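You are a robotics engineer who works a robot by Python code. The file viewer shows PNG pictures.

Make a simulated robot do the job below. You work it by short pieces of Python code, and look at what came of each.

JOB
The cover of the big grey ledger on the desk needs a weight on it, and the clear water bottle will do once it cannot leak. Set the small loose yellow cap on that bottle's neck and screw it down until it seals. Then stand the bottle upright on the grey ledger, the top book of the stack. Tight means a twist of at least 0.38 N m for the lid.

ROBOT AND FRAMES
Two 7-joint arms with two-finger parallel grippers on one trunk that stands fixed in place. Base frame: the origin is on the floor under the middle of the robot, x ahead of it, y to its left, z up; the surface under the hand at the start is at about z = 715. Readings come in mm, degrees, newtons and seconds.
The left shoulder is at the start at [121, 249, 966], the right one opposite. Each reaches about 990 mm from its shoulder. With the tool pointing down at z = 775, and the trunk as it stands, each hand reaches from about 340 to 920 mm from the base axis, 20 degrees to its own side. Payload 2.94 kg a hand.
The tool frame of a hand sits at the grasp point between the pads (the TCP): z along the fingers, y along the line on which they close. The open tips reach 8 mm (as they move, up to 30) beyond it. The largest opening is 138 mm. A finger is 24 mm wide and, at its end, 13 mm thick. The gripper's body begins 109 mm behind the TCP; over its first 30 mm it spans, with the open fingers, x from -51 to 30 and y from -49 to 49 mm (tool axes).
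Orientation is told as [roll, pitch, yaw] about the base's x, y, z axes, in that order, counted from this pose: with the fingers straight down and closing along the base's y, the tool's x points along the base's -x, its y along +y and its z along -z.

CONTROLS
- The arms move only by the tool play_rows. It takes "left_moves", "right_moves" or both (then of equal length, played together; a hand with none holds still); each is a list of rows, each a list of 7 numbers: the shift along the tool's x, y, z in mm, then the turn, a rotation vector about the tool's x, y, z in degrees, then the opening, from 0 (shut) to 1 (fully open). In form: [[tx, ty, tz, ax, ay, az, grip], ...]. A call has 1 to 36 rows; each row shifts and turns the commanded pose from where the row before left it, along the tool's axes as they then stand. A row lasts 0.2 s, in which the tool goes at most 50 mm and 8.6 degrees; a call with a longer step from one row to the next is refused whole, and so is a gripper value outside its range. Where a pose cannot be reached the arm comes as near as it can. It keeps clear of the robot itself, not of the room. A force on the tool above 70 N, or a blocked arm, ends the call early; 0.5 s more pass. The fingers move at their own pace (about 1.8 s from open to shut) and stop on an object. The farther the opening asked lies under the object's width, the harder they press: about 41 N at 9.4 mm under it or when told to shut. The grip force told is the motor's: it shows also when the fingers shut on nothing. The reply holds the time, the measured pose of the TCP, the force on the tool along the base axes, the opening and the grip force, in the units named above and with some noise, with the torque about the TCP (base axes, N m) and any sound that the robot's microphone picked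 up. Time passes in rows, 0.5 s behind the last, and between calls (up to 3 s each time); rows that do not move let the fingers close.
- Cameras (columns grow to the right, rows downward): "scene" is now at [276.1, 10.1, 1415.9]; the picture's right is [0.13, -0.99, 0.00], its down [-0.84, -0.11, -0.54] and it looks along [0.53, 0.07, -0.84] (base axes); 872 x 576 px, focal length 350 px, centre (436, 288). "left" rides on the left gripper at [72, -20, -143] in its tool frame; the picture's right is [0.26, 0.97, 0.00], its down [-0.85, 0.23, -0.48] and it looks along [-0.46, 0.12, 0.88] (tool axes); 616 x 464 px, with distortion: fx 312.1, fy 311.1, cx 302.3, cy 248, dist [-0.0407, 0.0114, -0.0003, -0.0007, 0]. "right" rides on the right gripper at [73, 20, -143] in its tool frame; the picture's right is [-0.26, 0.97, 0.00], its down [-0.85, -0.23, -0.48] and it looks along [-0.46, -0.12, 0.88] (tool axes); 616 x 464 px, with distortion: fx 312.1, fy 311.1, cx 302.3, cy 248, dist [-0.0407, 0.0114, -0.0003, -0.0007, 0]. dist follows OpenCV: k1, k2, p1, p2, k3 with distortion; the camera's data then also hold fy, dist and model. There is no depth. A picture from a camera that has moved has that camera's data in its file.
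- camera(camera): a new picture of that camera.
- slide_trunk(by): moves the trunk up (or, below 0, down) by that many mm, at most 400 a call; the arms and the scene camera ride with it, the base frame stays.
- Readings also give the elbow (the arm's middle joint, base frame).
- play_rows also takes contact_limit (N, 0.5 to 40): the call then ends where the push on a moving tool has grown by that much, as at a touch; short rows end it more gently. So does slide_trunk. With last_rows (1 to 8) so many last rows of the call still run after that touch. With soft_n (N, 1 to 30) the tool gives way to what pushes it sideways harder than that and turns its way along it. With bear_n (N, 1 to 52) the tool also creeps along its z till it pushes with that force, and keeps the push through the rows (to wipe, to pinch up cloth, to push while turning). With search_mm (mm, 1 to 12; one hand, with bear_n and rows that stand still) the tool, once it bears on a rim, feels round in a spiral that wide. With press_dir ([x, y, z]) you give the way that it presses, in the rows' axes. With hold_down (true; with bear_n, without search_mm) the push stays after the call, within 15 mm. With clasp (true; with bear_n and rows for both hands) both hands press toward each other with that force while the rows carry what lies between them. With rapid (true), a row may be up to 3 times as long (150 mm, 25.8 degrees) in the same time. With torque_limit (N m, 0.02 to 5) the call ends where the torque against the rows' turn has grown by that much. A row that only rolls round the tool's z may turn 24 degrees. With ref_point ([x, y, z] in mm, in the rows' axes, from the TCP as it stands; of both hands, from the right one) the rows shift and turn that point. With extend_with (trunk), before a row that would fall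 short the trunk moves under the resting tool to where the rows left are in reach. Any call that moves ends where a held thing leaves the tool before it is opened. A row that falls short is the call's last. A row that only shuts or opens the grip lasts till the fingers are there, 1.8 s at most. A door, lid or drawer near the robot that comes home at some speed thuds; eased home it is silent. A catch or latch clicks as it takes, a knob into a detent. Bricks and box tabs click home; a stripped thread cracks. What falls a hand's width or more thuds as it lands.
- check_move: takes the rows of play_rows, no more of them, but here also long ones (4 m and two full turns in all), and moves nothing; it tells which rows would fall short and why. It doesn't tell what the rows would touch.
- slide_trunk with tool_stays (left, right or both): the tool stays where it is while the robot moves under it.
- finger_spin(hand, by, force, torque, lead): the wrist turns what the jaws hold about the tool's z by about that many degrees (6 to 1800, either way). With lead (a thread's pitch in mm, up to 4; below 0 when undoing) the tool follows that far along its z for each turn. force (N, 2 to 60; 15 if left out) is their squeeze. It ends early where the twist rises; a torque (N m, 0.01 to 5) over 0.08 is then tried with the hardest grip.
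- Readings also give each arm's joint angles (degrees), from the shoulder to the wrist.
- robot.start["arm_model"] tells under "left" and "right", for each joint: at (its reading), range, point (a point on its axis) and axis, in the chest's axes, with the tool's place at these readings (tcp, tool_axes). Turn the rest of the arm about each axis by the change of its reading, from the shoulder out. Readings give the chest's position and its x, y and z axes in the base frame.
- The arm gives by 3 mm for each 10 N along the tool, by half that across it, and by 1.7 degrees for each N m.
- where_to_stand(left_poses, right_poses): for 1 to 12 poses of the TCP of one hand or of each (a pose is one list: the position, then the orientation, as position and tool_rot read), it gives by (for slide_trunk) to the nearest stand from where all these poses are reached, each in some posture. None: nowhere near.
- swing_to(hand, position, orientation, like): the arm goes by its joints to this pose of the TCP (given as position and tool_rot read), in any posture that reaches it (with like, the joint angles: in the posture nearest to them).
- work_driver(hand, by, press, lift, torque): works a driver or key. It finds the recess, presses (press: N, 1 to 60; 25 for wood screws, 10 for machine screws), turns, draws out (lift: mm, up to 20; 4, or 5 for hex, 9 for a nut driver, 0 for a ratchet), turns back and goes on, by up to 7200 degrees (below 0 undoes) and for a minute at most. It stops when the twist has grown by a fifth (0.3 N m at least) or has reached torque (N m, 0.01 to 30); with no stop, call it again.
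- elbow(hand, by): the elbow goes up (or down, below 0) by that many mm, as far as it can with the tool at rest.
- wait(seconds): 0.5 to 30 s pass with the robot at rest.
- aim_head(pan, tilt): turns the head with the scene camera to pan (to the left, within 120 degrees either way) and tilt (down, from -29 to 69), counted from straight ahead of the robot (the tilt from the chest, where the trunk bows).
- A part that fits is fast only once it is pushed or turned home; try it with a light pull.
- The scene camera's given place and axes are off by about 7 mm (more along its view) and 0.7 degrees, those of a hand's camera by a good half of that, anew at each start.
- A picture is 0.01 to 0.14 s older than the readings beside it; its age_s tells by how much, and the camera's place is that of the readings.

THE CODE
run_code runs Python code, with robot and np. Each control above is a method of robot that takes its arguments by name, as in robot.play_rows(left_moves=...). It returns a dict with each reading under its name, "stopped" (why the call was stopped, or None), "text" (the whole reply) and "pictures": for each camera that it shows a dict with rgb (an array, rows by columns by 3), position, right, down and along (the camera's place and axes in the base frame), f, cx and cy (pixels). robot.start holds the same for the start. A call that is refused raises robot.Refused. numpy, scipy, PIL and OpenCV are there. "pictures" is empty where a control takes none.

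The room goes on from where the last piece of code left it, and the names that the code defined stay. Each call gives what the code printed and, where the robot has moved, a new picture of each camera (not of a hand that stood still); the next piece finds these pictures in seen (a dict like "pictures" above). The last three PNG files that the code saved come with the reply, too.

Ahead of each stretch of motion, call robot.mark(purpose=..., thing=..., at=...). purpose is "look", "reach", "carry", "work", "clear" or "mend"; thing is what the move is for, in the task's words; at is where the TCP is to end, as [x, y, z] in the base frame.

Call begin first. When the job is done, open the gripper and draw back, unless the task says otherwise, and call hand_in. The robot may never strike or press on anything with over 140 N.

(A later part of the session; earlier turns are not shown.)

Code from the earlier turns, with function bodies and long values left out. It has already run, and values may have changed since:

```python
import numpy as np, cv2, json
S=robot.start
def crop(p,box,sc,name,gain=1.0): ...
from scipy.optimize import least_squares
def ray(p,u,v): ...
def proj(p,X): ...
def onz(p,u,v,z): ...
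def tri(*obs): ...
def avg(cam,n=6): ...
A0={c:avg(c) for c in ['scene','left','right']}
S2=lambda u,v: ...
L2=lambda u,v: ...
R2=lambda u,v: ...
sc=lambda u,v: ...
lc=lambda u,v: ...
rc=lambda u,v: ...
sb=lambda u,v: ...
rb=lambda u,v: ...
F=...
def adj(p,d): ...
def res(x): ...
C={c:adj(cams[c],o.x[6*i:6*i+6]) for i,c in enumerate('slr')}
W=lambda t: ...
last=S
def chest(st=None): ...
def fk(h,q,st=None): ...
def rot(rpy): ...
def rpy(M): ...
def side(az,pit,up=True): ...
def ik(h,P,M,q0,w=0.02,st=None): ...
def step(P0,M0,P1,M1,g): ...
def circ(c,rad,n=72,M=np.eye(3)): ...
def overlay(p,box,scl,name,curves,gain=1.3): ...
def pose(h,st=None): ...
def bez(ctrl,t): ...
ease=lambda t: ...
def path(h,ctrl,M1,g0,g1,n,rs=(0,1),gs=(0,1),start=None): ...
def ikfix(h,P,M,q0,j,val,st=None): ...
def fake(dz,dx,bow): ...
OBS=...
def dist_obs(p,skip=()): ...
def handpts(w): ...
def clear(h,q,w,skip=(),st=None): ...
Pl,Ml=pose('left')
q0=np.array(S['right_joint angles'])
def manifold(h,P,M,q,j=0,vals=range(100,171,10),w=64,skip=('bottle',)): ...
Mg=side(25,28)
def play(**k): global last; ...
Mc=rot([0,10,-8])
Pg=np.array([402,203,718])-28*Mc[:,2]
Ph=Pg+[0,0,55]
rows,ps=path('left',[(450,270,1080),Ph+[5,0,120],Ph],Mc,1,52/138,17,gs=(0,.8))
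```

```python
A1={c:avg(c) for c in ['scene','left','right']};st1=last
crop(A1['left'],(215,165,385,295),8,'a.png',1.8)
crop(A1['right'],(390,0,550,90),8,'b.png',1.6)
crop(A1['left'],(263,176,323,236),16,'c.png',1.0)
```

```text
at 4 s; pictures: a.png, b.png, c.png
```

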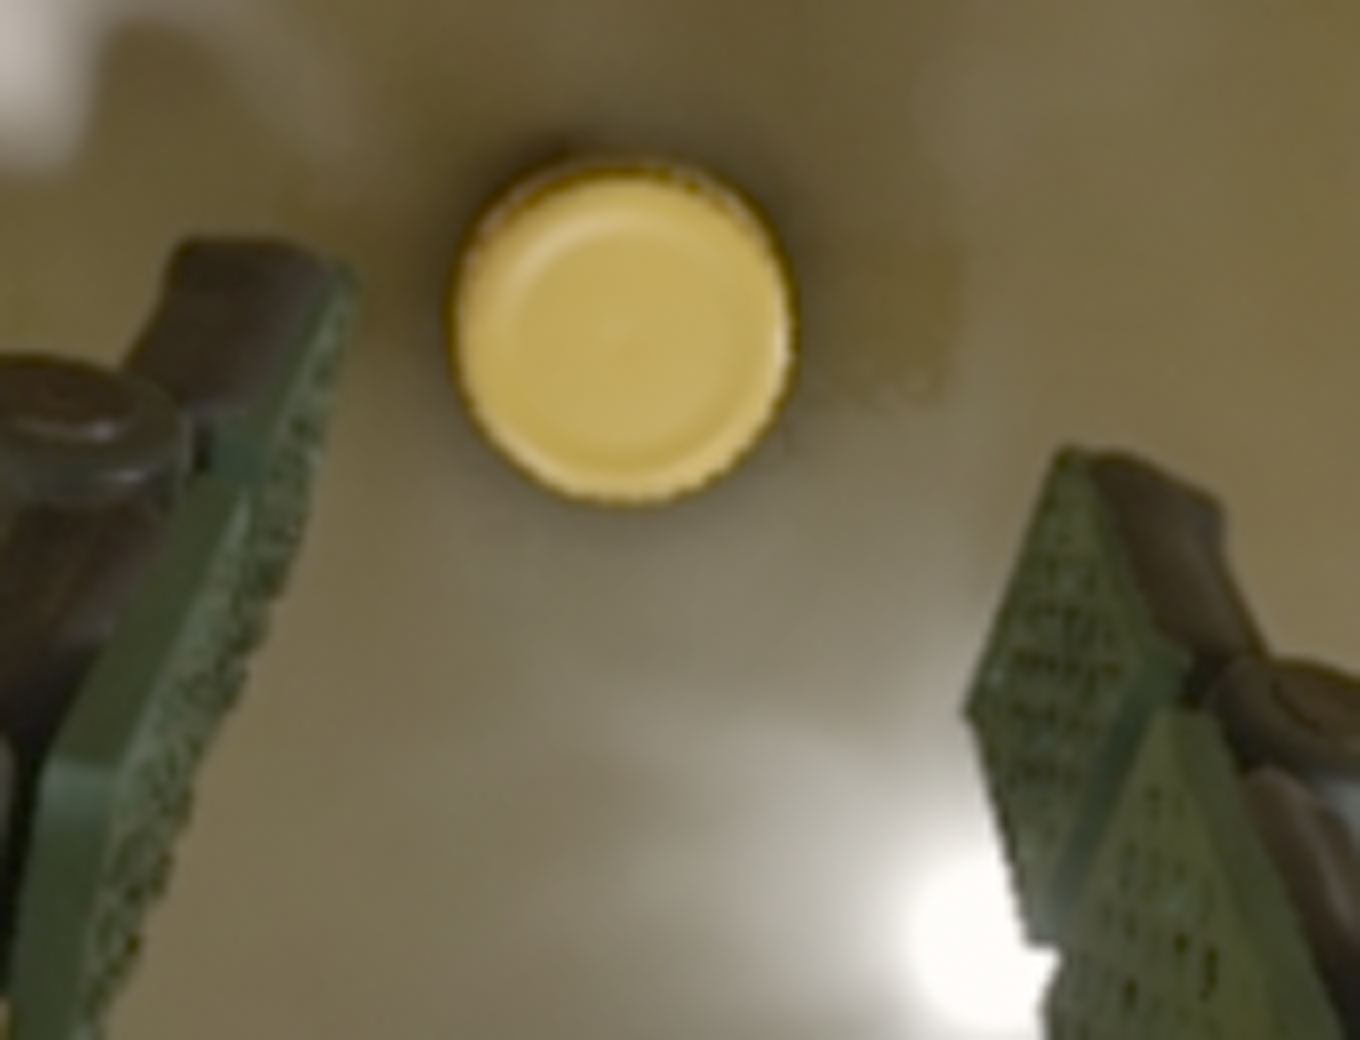

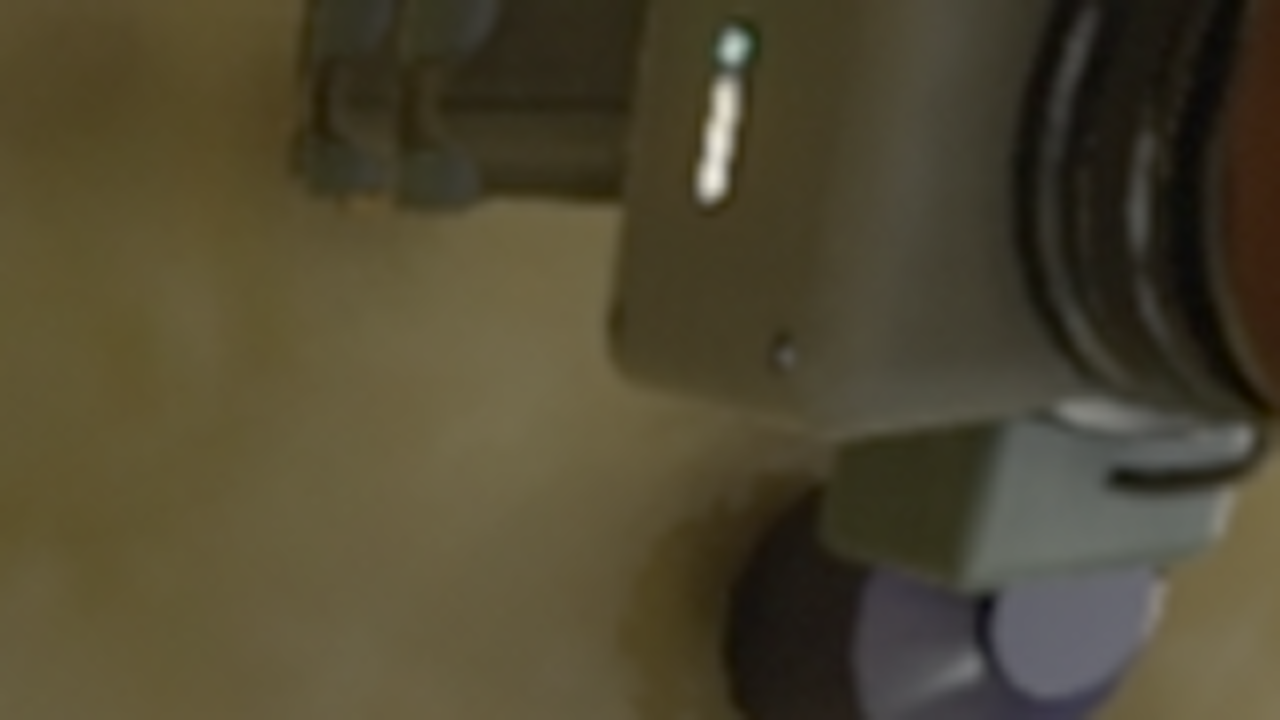

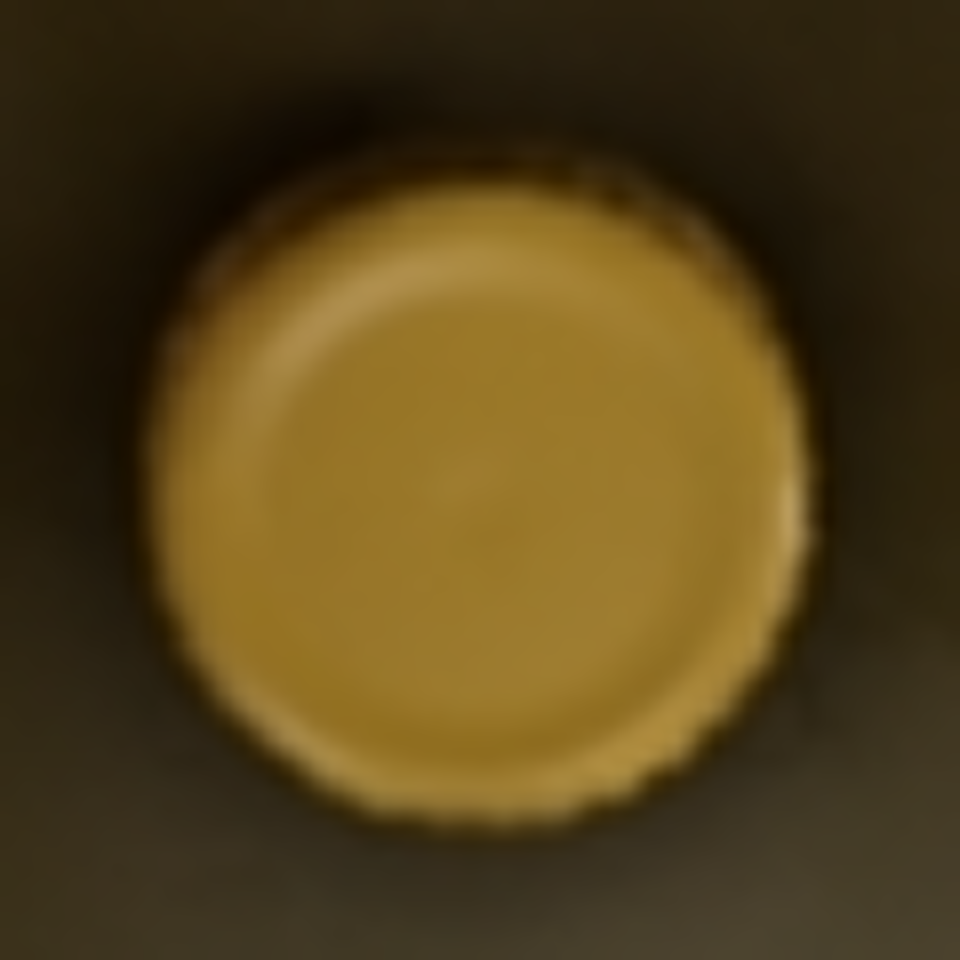

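```python
def toolcam(p,h,st):
    P,M=pose(h,st);q=dict(p);q['position']=M.T@(p['position']-P)
    for k in ['right','down','along']: q[k]=M.T@p[k]
    return q
tl=toolcam(A1['left'],'left',st1);print(tl['position'],tl['right'].round(4)*100,tl['along']*100)
tl0=toolcam(A0['left'],'left',S);print(tl0['position'],tl0['right']*100,tl0['along']*100)
def ony(p,u,v,y):
    o,d=ray(p,u,v);return o+d*(y-o[1])/d[1]
def onx(p,u,v,x):
    o,d=ray(p,u,v);return o+d*(x-o[0])/d[0]
c8=lambda u,v:(215+(u+.5)/8-.5,165+(v+.5)/8-.5)
for nm,uv in [('Rfront',(1063,450)),('Rrear',(965,712)),('Lfront',(358,262))]:
    print(nm,[onz(tl,*c8(*uv),z) for z in (4,8,12,20,28)])
print('open',[onz(tl0,*L2(*uv)[1:],8) for uv in [(1063,638),(1020,718),(427,480),(422,585)]])
u,v=263+(478+.5)/16-.5,176+(505+.5)/16-.5
for z in (724,727,730): print(onz(A1['left'],u,v,z),np.linalg.norm(onz(A1['left'],u-20.8,v,z)-onz(A1['left'],u+20.8,v,z)))
print(tri((A1['left'],u,v),W(F['cap'][0]),W(F['cap'][1])))
print('table edge',onz(A1['left'],320,32,715),onz(A1['left'],615,84,715))
cs=[circ([401,202,z],15.5) for z in (715,727)]
overlay(C['r'],(420,0,460,35),20,'a.png',cs,1.6);overlay(C['s'],(328,403,360,436),24,'b.png',cs,1.6)
```

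```text
[  71.99  -19.16 -141.43] [26.15 96.52 -0.02] [-46.01  12.48  87.91]
[  71.8  -19.  -142.5] [26.19 96.51  0.02] [-45.9   12.45  87.97]
Rfront [array([17.03, 19.46,  4.  ]), array([15.52, 20.52,  8.  ]), array([14.01, 21.59, 12.  ]), array([10.98, 23.71, 20.  ]), array([ 7.96, 25.84, 28.  ])]
Rrear [array([-2.8 , 19.39,  4.  ]), array([-4.86, 20.45,  8.  ]), array([-6.92, 21.51, 12.  ]), array([-11.03,  23.63,  20.  ]), array([-15.14,  25.75,  28.  ])]
Lfront [array([ 17.63, -26.12,   4.  ]), array([ 16.13, -26.31,   8.  ]), array([ 14.63, -26.5 ,  12.  ]), array([ 11.64, -26.88,  20.  ]), array([  8.65, -27.27,  28.  ])]
open [array([ 6.97, 69.56,  8.  ]), array([-15.72,  69.35,   8.  ]), array([  7.06, -70.08,   8.  ]), array([-17.13, -69.5 ,   8.  ])]
[404.   197.82 724.  ] 30.7531256008574
[403.42 197.7  727.  ] 30.348833853256306
[402.83 197.57 730.  ] 29.94454210565519
(array([400.82, 198.18, 736.96]), [1.1, 1.9, 0.9])
table edge [286.62 202.7  715.  ] [286.   423.42 715.  ]
at 4 s; pictures: a.png, b.png
```

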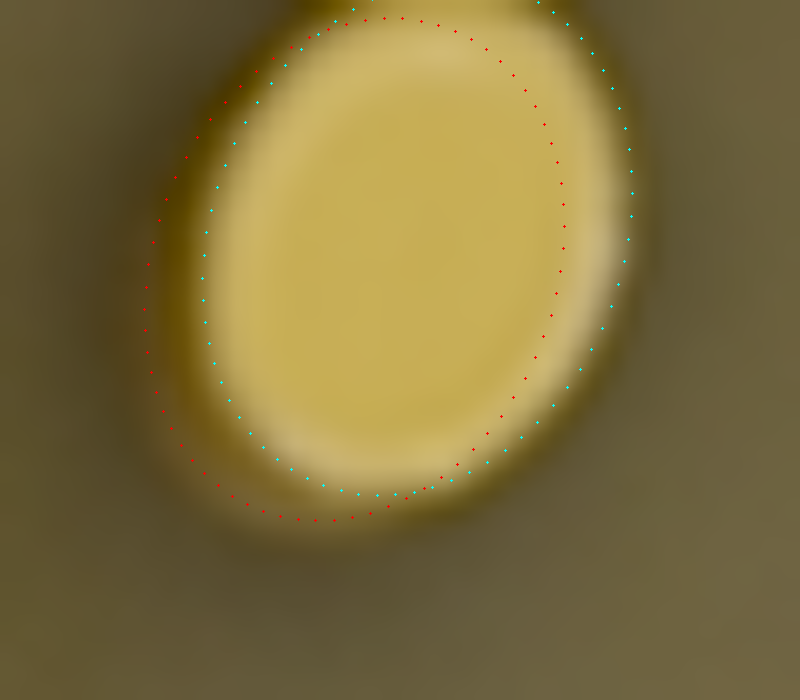

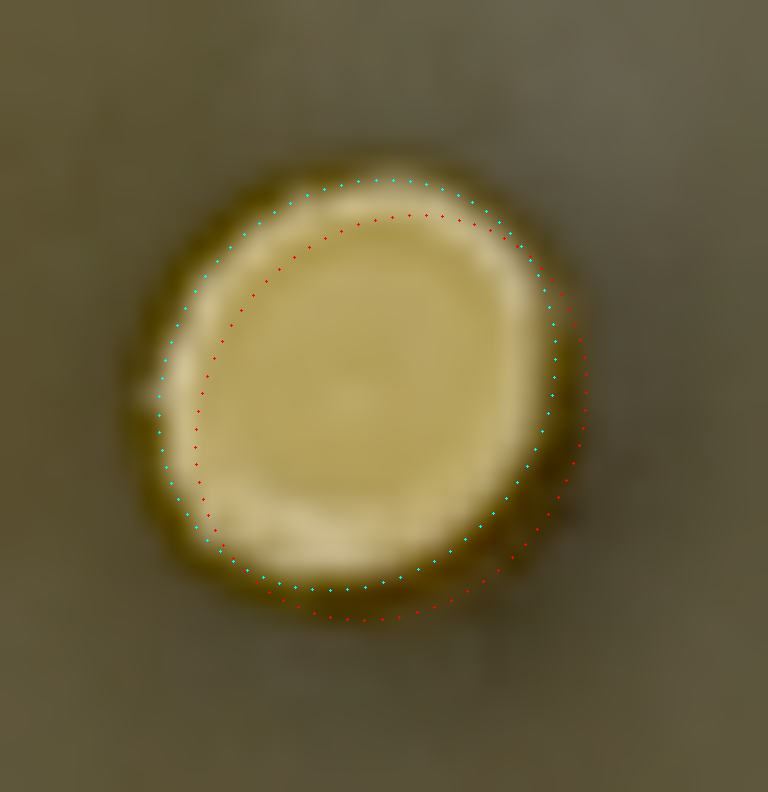

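```python
Mc=rot([0,10.3,-8]);Pg=np.array([399,199,722.5])-25*Mc[:,2]
rows,ps=path('left',[Pg+[0,0,25],Pg],Mc,52/138,44/138,7)
t=robot.check_move(left_moves=rows)['text'];print(t,Pg)
if 'every row' in t:
    robot.mark(purpose='reach',thing='small loose yellow cap',at=[float(x) for x in Pg])
    play(left_moves=rows)
    A2=avg('left');st2=last
    crop(A2,(215,165,385,295),8,'a.png',1.8)
```

```text
every row is in reach [403.43 198.38 747.1 ]
time: 5.9
left_position: [404.2, 199.0, 747.2]
left_tool_rot: [0.0, 10.2, -8.4]
left_force: [0.0, -0.2, 0.5]
left_moment: [-0.02, 0.01, -0.02]
left_grip_width: 43.6
left_grasp_force: 0.1
left_joint angles: [-34.5, 141.3, 59.2, 143.7, 118.7, -61.9, 70.1]
left_elbow: [323.6, 476.7, 1182.6]
right_position: [509.1, -34.3, 1139.4]
right_tool_rot: [0.2, 0.1, -0.1]
right_force: [-0.4, 0.5, -0.4]
right_moment: [0.0, 0.01, -0.02]
right_grip_width: 138.0
right_grasp_force: 0.1
right_joint angles: [140.9, 50.2, -72.7, 75.6, -55.5, 115.3, -113.4]
right_elbow: [423.2, -330.6, 1230.4]
left joints allow a turn about the tool's z of: [240.0, -100.0]
trunk travel left (down, up): [-143.0, 591.0]
chest position: [101.6, -1.1, 970.9]
chest axes: [[0.9591, 0.0, -0.283], [0.0, 1.0, -0.0001], [0.283, 0.0001, 0.9591]]
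head pan, tilt: [7.8, 57.6]
at 6 s; pictures: scene, left, a.png
```

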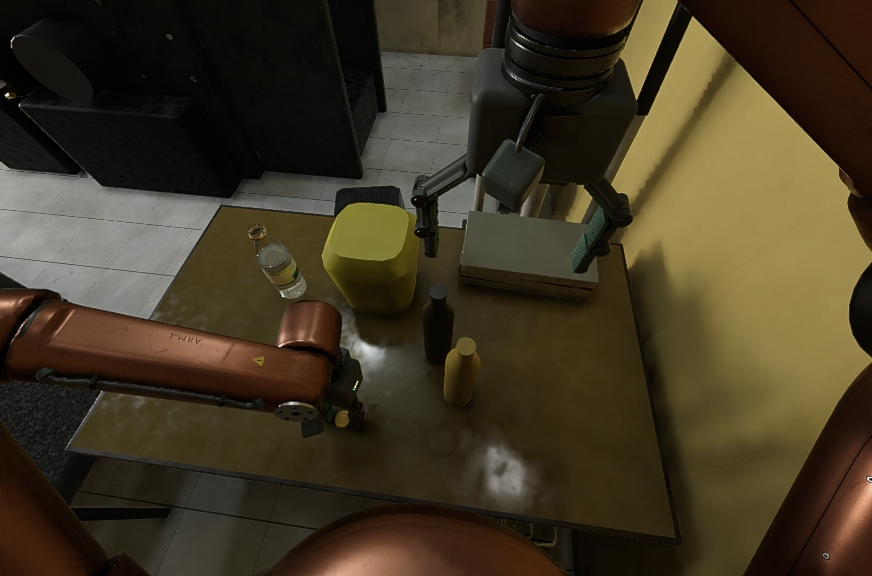

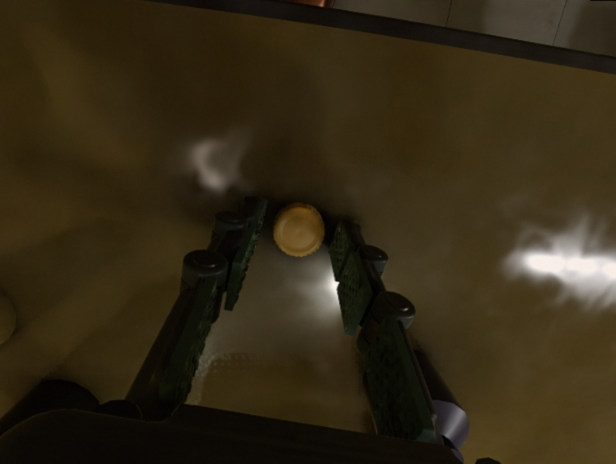

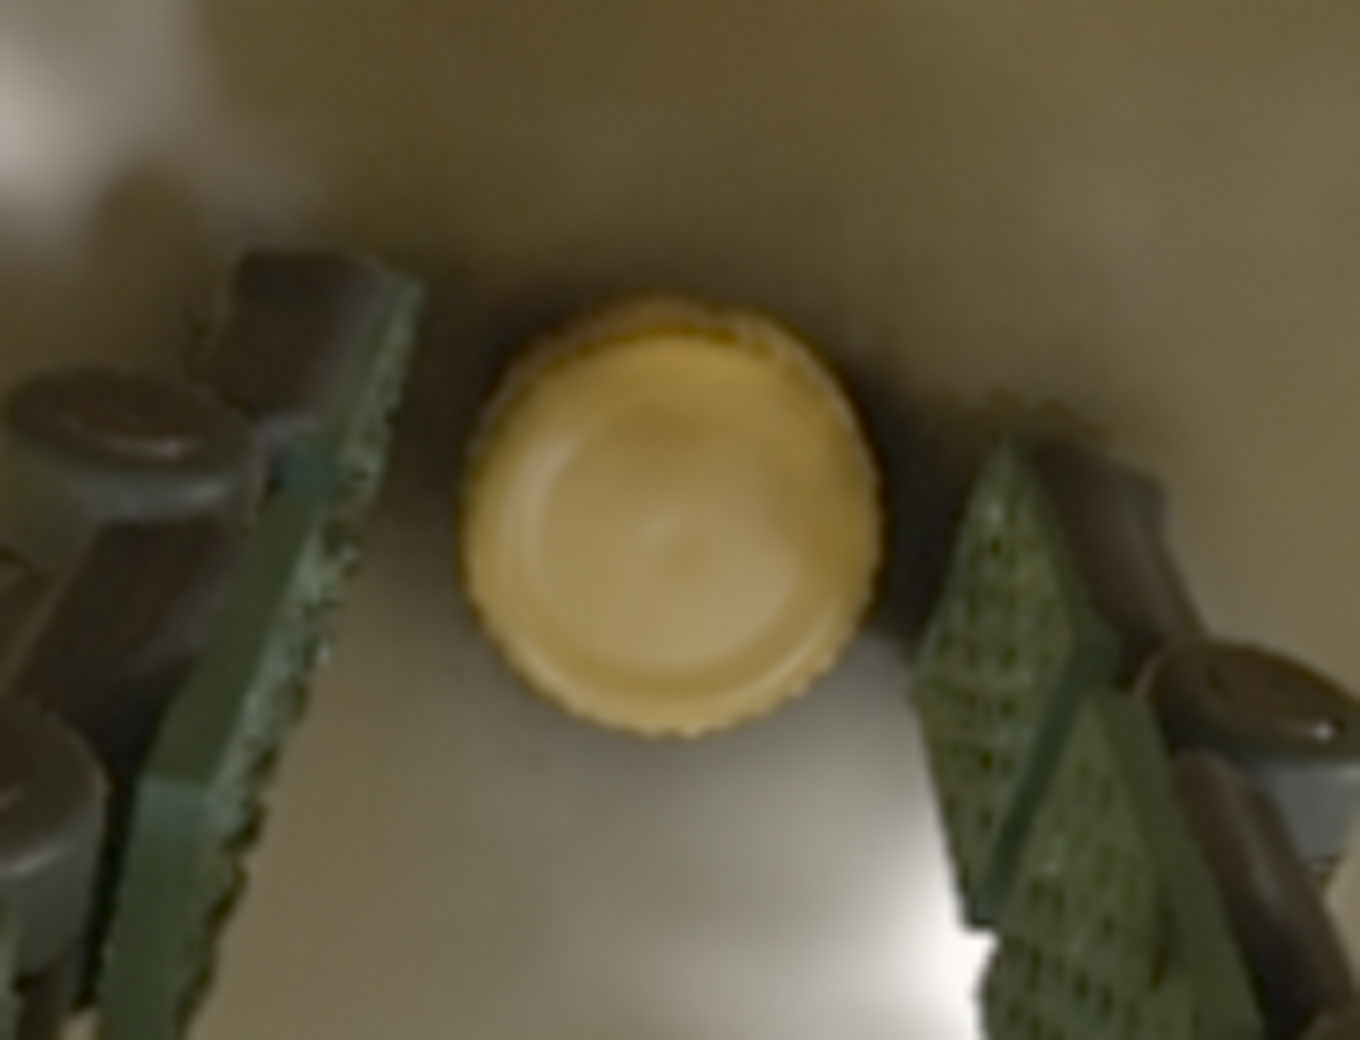

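```python
from scipy.ndimage import map_coordinates
def edgepts(p,c,r0,r1,angs,ch=lambda a:a[...,0]+a[...,1]):
    im=ch(p['rgb'].astype(float));o=[]
    for a in np.radians(angs):
        rr=np.arange(r0,r1,.1);u=c[0]+rr*np.cos(a);v=c[1]+rr*np.sin(a)
        g=np.gradient(map_coordinates(im,[v,u],order=3));k=np.argmin(g);o.append((u[k],v[k]))
    return np.array(o)
def fitc(X):
    f=least_squares(lambda c:np.hypot(X[:,0]-c[0],X[:,1]-c[1])-c[2],[*X[:,:2].mean(0),15],loss='soft_l1',f_scale=.2);return f.x,np.std(f.fun)
e1=edgepts(A1['left'],(292.4,207),17,25,range(-10,191,8));e2=edgepts(A2,c8(672,535),22,31,range(-10,191,8))
for z in (718,722,726,730): print(z,fitc(np.array([onz(A1['left'],*e,z) for e in e1])),fitc(np.array([onz(A2,*e,z) for e in e2])))
def vedge(p,u,v0,v1):
    im=p['rgb'][...,2].astype(float);vv=np.arange(v0,v1,.1)
    g=np.gradient(np.mean([map_coordinates(im,[vv+.15*d,0*vv+u+d],order=3) for d in range(-3,4)],0));return u,vv[np.argmin(g)]
for p,us in ((A1['left'],[(380,30,55),(470,45,70)]),(A2,[(400,8,30),(500,22,46)])):
    for a in us: e=vedge(p,*a);print(e,[onz(p,*e,z)[:2] for z in (705,715,725)])
tl=toolcam(A2,'left',st2);print(tl['position'],A2['position'],A1['left']['position'])
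for nm,uv in [('Rfront',(1003,432)),('Rrear',(908,692)),('Lfront',(424,277))]:
    print(nm,[onz(tl,*c8(*uv),z) for z in (24,27,30)])
print(fk('left',last['left_joint angles'])[0])
```

```text
718 (array([405.16, 198.19,  15.55]), np.float64(0.1448778314798707)) (array([406.48, 199.3 ,  15.63]), np.float64(0.17359814809158766))
722 (array([404.37, 198.02,  15.29]), np.float64(0.14238467231217639)) (array([405.38, 199.04,  15.28]), np.float64(0.1697266575054293))
726 (array([403.59, 197.85,  15.02]), np.float64(0.13989153302587518)) (array([404.28, 198.78,  14.94]), np.float64(0.16585655074029573))
730 (array([402.81, 197.68,  14.76]), np.float64(0.13739843730273002)) (array([403.17, 198.52,  14.6 ]), np.float64(0.16198793995449556))
(380, np.float64(41.10000000000016)) [array([282.93, 245.89]), array([286.02, 243.56]), array([289.12, 241.23])]
(470, np.float64(57.00000000000017)) [array([282.8 , 313.43]), array([285.9 , 308.37]), array([289. , 303.3])]
(400, np.float64(18.79999999999996)) [array([283.34, 241.51]), array([287.05, 238.75]), array([290.76, 235.98])]
(500, np.float64(36.0000000000002)) [array([283.11, 300.42]), array([286.83, 294.65]), array([290.55, 288.88])]
[  72.48  -18.62 -143.23] [356.  187.3 901. ] [359.4 188.2 952.2]
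Rfront [array([ 9.42, 20.94, 24.  ]), array([ 8.29, 21.65, 27.  ]), array([ 7.16, 22.36, 30.  ])]
Rrear [array([-13.06,  20.84,  24.  ]), array([-14.59,  21.55,  27.  ]), array([-16.13,  22.26,  30.  ])]
Lfront [array([  9.84, -22.09,  24.  ]), array([  8.72, -22.15,  27.  ]), array([  7.6 , -22.22,  30.  ])]
[402.45 197.81 748.05]
at 6 s; pictures: none, as the robot has not moved
```

```python
robot.mark(purpose='reach',thing='small loose yellow cap',at=[float(x) for x in Pg])
gl=24/138
play(left_moves=[[0,0,0,0,0,0,gl]])
A3=avg('left');st3=last
crop(A3,(215,165,385,295),8,'a.png',1.8)
```

```text
time: 7.1
left_position: [403.8, 199.0, 746.8]
left_tool_rot: [0.0, 10.2, -8.4]
left_force: [-0.1, 0.7, 1.3]
left_mean force: [-0.22, 0.03, 0.02]
left_moment: [-0.01, 0.02, 0.0]
left_grip_width: 31.9
left_grasp_force: 24.3
left_joint angles: [-34.6, 141.3, 59.1, 143.7, 118.6, -61.8, 70.1]
left_elbow: [323.6, 476.7, 1182.6]
right_position: [509.1, -34.2, 1139.2]
right_tool_rot: [0.2, 0.1, -0.1]
right_force: [0.5, -0.2, 0.1]
right_mean force: [-0.03, -0.01, 0.34]
right_moment: [-0.01, 0.03, 0.02]
right_grip_width: 138.0
right_grasp_force: 0.1
right_joint angles: [140.9, 50.2, -72.7, 75.6, -55.5, 115.3, -113.4]
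right_elbow: [424.8, -331.6, 1232.9]
left joints allow a turn about the tool's z of: [240.0, -100.0]
trunk travel left (down, up): [-143.0, 591.0]
chest position: [101.6, -1.1, 970.9]
chest axes: [[0.9591, 0.0, -0.283], [0.0, 1.0, -0.0001], [0.283, 0.0001, 0.9591]]
head pan, tilt: [7.8, 57.6]
at 7 s; pictures: scene, left, a.png
```

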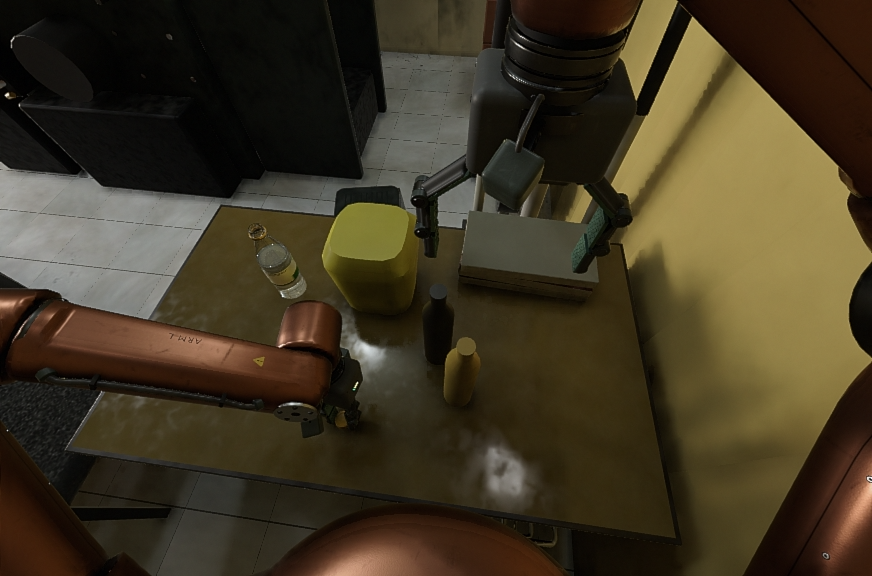

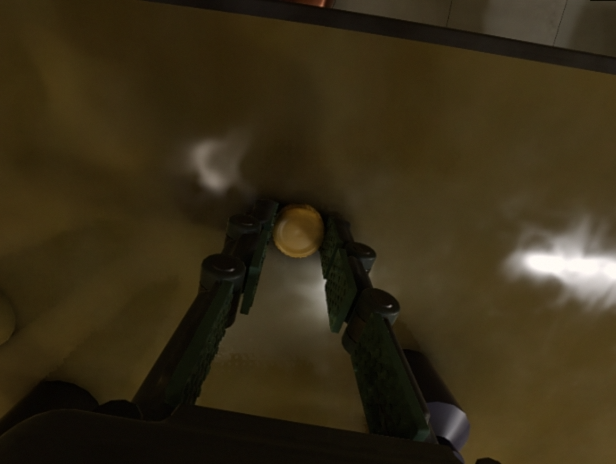

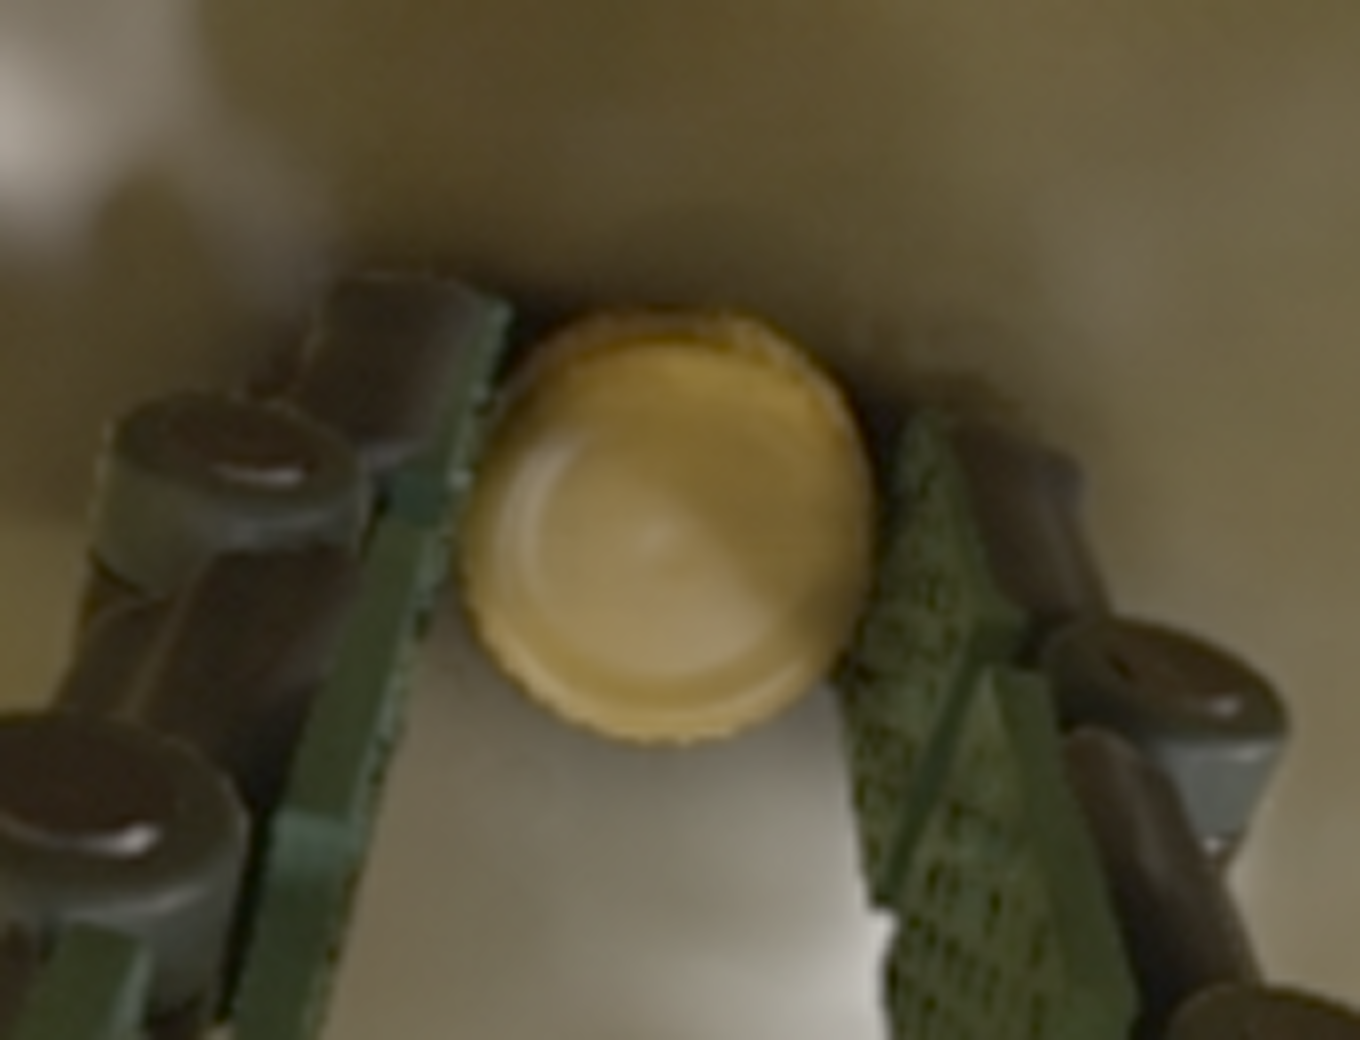

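```python
print('can corner',tri(W(S2(645,512)),W(R2(1375,458))),[onz(*W(L2(*p)),880)[:2] for p in [(475,440),(470,510),(450,580),(378,665)]])
P3,M3=pose('left');up_t=M3.T@np.array([0,0,1.])   # cap axis in tool frame
Mg=side(23,28,False);Pgr=np.array([674,400,833])-13*Mg[:,2]
Ppre=Pgr-95*Mg[:,2]+[0,0,20]
Mn=rot([0,10.2,135]);Pn=np.array([674,400,928+95+7.5])-25*Mn[:,2]
lrows,lps=path('left',[P3+[5,0,150],(470,280,1080),Pn],Mn,gl,gl,30,rs=(.05,1))
print(robot.check_move(left_moves=lrows)['text'])
q=np.array(last['left_joint angles'])
for P,M in lps[2::3]:
    q,e=ik('left',P,M,q);print(P.round(),q.round(),round(e,1),fk('left',q)[2][3].round(),clear('left',q,32))
rrows,rps=path('right',[(520,120,1150),(520,340,1080),Ppre],Mg,1,92/138,24,rs=(0,.85))
print(robot.check_move(right_moves=rrows)['text'])
q=np.array(last['right_joint angles'])
for P,M in rps[1::2]+[((Ppre+Pgr)/2,Mg),(Pgr,Mg)]:
    q,e=ik('right',P,M,q);print(P.round(),q.round(),round(e,1),fk('right',q)[2][3].round(),fk('right',q)[2][5].round(),clear('right',q,92))
```

```text
can corner (array([625.51, 251.88, 920.26]), [8.4, 8.4]) [array([622.29, 311.75]), array([665.  , 313.01]), array([714.1 , 305.33]), array([788.76, 264.37])]
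every row is in reach
[404. 199. 760.] [-33. 140.  60. 143. 121. -64.  70.] 0.0 [ 316.  478. 1184.] [(14, 'hand-table'), (65, 'hand-blue'), (92, 'hand-black')]
[407. 202. 796.] [-29. 137.  62. 141. 128. -68.  74.] 0.0 [ 295.  491. 1189.] [(51, 'hand-table'), (75, 'hand-blue'), (99, 'hand-black')]
[417. 211. 852.] [-23. 133.  64. 136. 135. -76.  83.] 0.0 [ 266.  510. 1190.] [(83, 'hand-blue'), (107, 'hand-table'), (121, 'hand-black')]
[438. 232. 918.] [-16. 129.  64. 128. 141. -85.  97.] 0.0 [ 241.  526. 1187.] [(117, 'hand-blue'), (135, 'hand-can'), (148, 'hand-black')]
[475. 264. 982.] [-12. 127.  62. 117. 142. -92. 113.] 0.0 [ 229.  530. 1187.] [(120, 'hand-can'), (158, 'hand-orange'), (165, 'hand-blue')]
[ 526.  305. 1028.] [-10. 129.  59. 104. 140. -96. 127.] 0.0 [ 232.  522. 1197.] [(111, 'hand-can'), (138, 'hand-bottle'), (182, 'hand-orange')]
[ 581.  345. 1051.] [-12. 134.  55.  91. 138. -96. 138.] 0.0 [ 246.  503. 1210.] [(104, 'hand-bottle'), (124, 'hand-can'), (207, 'hand-orange')]
[ 629.  377. 1057.] [-15. 138.  52.  81. 136. -94. 147.] 0.0 [ 267.  481. 1219.] [(99, 'hand-bottle'), (136, 'hand-can'), (216, 'hand-orange')]
[ 660.  396. 1056.] [-18. 142.  51.  74. 136. -93. 152.] 0.0 [ 285.  465. 1223.] [(98, 'hand-bottle'), (140, 'hand-can'), (223, 'hand-orange')]
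[ 671.  403. 1055.] [-20. 143.  50.  71. 136. -92. 154.] 0.0 [ 292.  458. 1223.] [(97, 'hand-bottle'), (143, 'hand-can'), (226, 'hand-orange')]
right hand would fall short: row 14, 15, 16, 17, 18, 19, 20, 21, 22, 23 (row 14: the arm would meet the other arm; short by 7.0 mm and 1.0 degrees; the last pose is in reach with the trunk moved by 250.0 mm; with extend_with the robot looks for a place from which the rows are in reach)
[ 510.  -25. 1140.] [ 141.   49.  -73.   75.  -56.  114. -114.] 0.0 [ 423. -325. 1234.] [ 504.  -28. 1397.] [(60, 'arm-wall'), (147, 'hand-black'), (152, 'hand-yel')]
[ 511.    0. 1140.] [ 143.   47.  -72.   76.  -59.  111. -113.] 0.0 [ 421. -311. 1241.] [ 487.   -6. 1396.] [(74, 'arm-wall'), (150, 'hand-black'), (151, 'hand-yel')]
[ 514.   41. 1138.] [ 145.   44.  -72.   77.  -63.  106. -113.] 0.0 [ 419. -288. 1249.] [ 460.   27. 1389.] [(96, 'arm-wall'), (146, 'hand-yel'), (148, 'hand-black')]
[ 517.   93. 1131.] [ 147.   40.  -72.   78.  -68.  100. -111.] 0.0 [ 415. -259. 1257.] [ 429.   69. 1371.] [(126, 'arm-wall'), (132, 'hand-black'), (140, 'hand-yel')]
[ 521.  153. 1116.] [ 148.   34.  -73.   80.  -76.   93. -108.] 0.0 [ 411. -223. 1261.] [ 397.  116. 1338.] [(120, 'hand-black'), (141, 'arm-wall'), (150, 'hand-yel')]
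[ 527.  215. 1091.] [ 150.   28.  -75.   81.  -84.   85. -104.] 0.0 [ 407. -182. 1260.] [ 372.  163. 1289.] [(128, 'hand-black'), (146, 'arm-wall'), (154, 'hand-can')]
[ 536.  271. 1056.] [150.  22. -78.  82. -94.  79. -98.] 0.0 [ 403. -139. 1250.] [ 356.  205. 1228.] [(118, 'hand-can'), (146, 'arm-wall'), (154, 'hand-black')]
[ 548.  314. 1015.] [ 150.   15.  -82.   82. -104.   74.  -92.] 0.0 [ 402.  -99. 1233.] [ 352.  237. 1161.] [(77, 'hand-can'), (119, 'hand-bottle'), (146, 'arm-wall')]
[562. 342. 972.] [ 148.   10.  -86.   81. -112.   71.  -86.] 0.0 [ 403.  -69. 1211.] [ 357.  257. 1100.] [(47, 'hand-can'), (85, 'hand-bottle'), (131, 'hand-orange')]
[575. 356. 935.] [ 146.    6.  -88.   80. -117.   69.  -83.] 0.0 [ 407.  -51. 1190.] [ 366.  268. 1056.] [(42, 'hand-can'), (65, 'hand-bottle'), (97, 'hand-orange')]
[583. 362. 912.] [ 145.    4.  -90.   79. -119.   68.  -82.] 0.0 [ 411.  -43. 1175.] [ 374.  273. 1032.] [(37, 'hand-can'), (58, 'hand-bottle'), (78, 'hand-orange')]
[586. 363. 904.] [ 144.    4.  -90.   78. -120.   67.  -81.] 0.0 [ 412.  -40. 1170.] [ 377.  274. 1024.] [(36, 'hand-can'), (55, 'hand-bottle'), (72, 'hand-orange')]
[625. 379. 871.] [ 140.    0.  -93.   70. -122.   63.  -84.] 0.0 [ 421.  -27. 1136.] [416. 290. 992.] [(27, 'hand-can'), (31, 'hand-bottle'), (59, 'hand-blue')]
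[663. 396. 839.] [ 135.   -4.  -95.   60. -124.   58.  -88.] 0.0 [ 426.  -12. 1098.] [455. 307. 960.] [(27, 'hand-blue'), (27, 'hand-bottle'), (27, 'hand-can')]
at 7 s; pictures: scene
```

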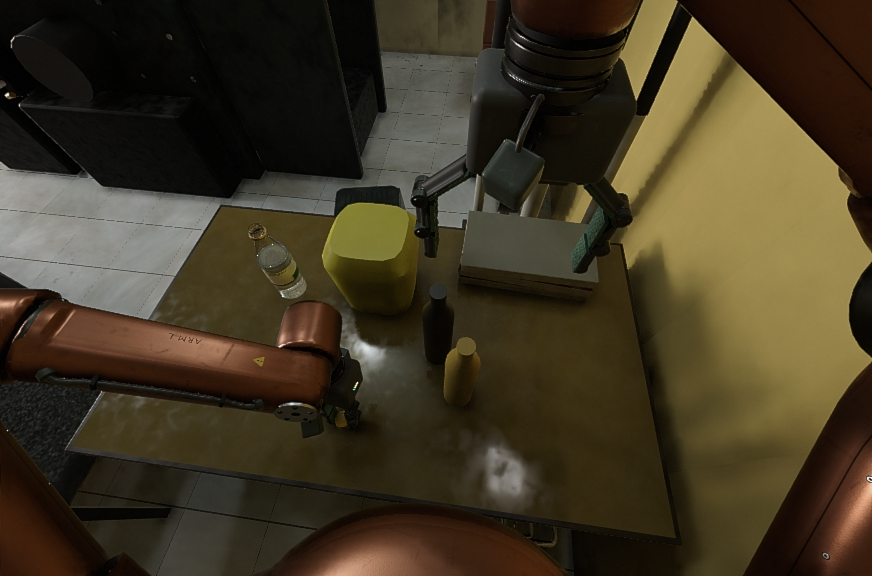

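```python
lrows,lps=path('left',[P3+[5,0,150],(470,280,1080),Pn],Mn,gl,gl,28,rs=(.02,1))
LR=lrows+[[0,0,0,0,0,0,gl]]*8;RR=[[0,0,0,0,0,0,1]]*12+rrows
t=robot.check_move(left_moves=LR,right_moves=RR)['text'];print(t)
if 'every row' in t:
    robot.mark(purpose='carry',thing='small loose yellow cap',at=[float(x) for x in Pn])
    play(left_moves=LR,right_moves=RR)
    A4={c:avg(c) for c in ['scene','left','right']};st4=last
```

```text
every row is in reach
time: 15.2
left_position: [670.2, 405.7, 1053.9]
left_tool_rot: [0.0, 10.4, 135.1]
left_force: [0.1, -1.0, -0.3]
left_moment: [-0.01, 0.02, -0.01]
left_grip_width: 31.9
left_grasp_force: 24.3
left_joint angles: [-18.8, 143.0, 48.6, 71.9, 136.7, -91.6, 154.1]
left_elbow: [290.2, 459.7, 1227.3]
right_position: [585.3, 363.7, 904.4]
right_tool_rot: [-0.2, -61.8, 23.1]
right_force: [-0.1, -1.1, 0.7]
right_moment: [-0.01, -0.04, 0.03]
right_grip_width: 92.0
right_grasp_force: 0.0
right_joint angles: [148.0, 3.2, -94.8, 78.4, -115.8, 63.6, -78.6]
right_elbow: [398.1, -30.9, 1190.3]
left joints allow a turn about the tool's z of: [330.0, -20.0]
right joints allow a turn about the tool's z of: [280.0, -100.0]
trunk travel left (down, up): [-143.0, 591.0]
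chest position: [102.6, 0.1, 973.0]
chest axes: [[0.9595, -0.0001, -0.2816], [0.0, 1.0, -0.0005], [0.2816, 0.0005, 0.9595]]
head pan, tilt: [7.8, 57.6]
at 15 s; pictures: scene, right, left
```

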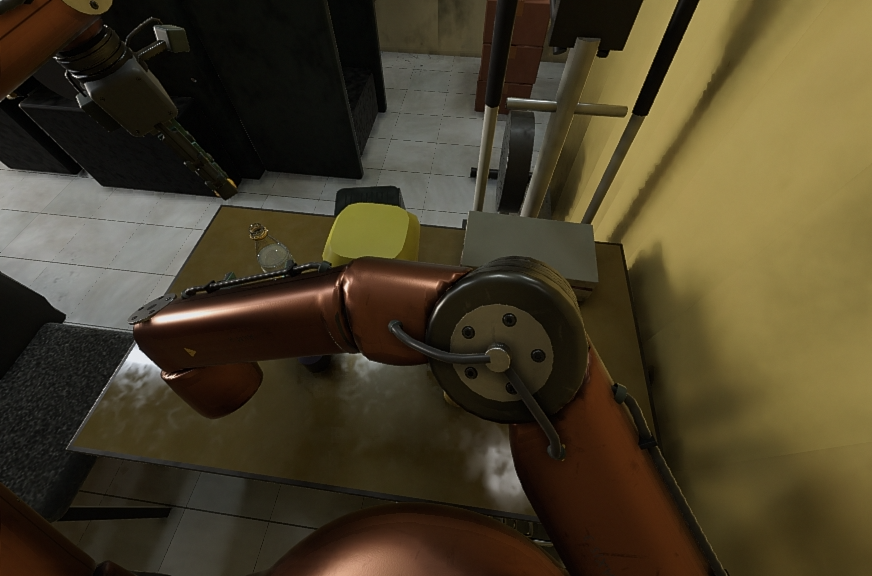

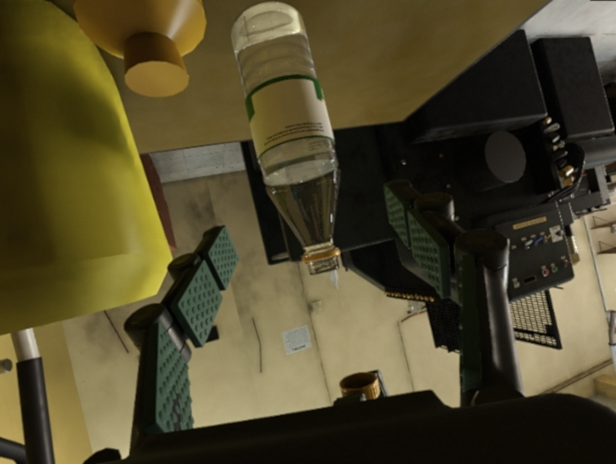

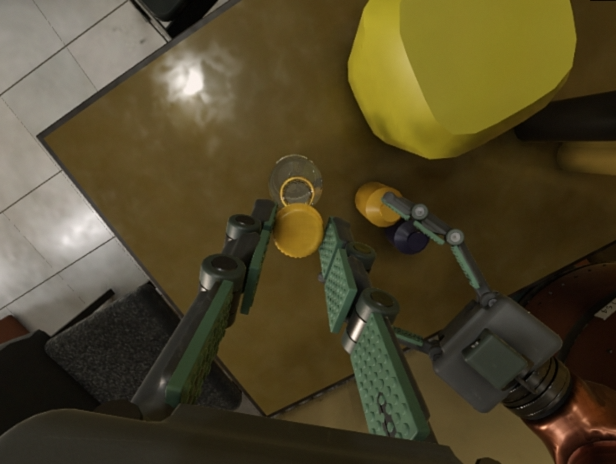

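```python
crop(A4['right'],(200,0,400,290),4,'a.png',1.4)
crop(A4['left'],(250,145,350,265),10,'b.png',1.4)
im1=A4['right']['rgb'][235:290,285:360];im2=A4['right']['rgb'][358:413,322:397]
crop({'rgb':np.vstack([im1,im2])},(0,0,75,110),12,'c.png',1.5)
```

```text
at 15 s; pictures: a.png, b.png, c.png
```

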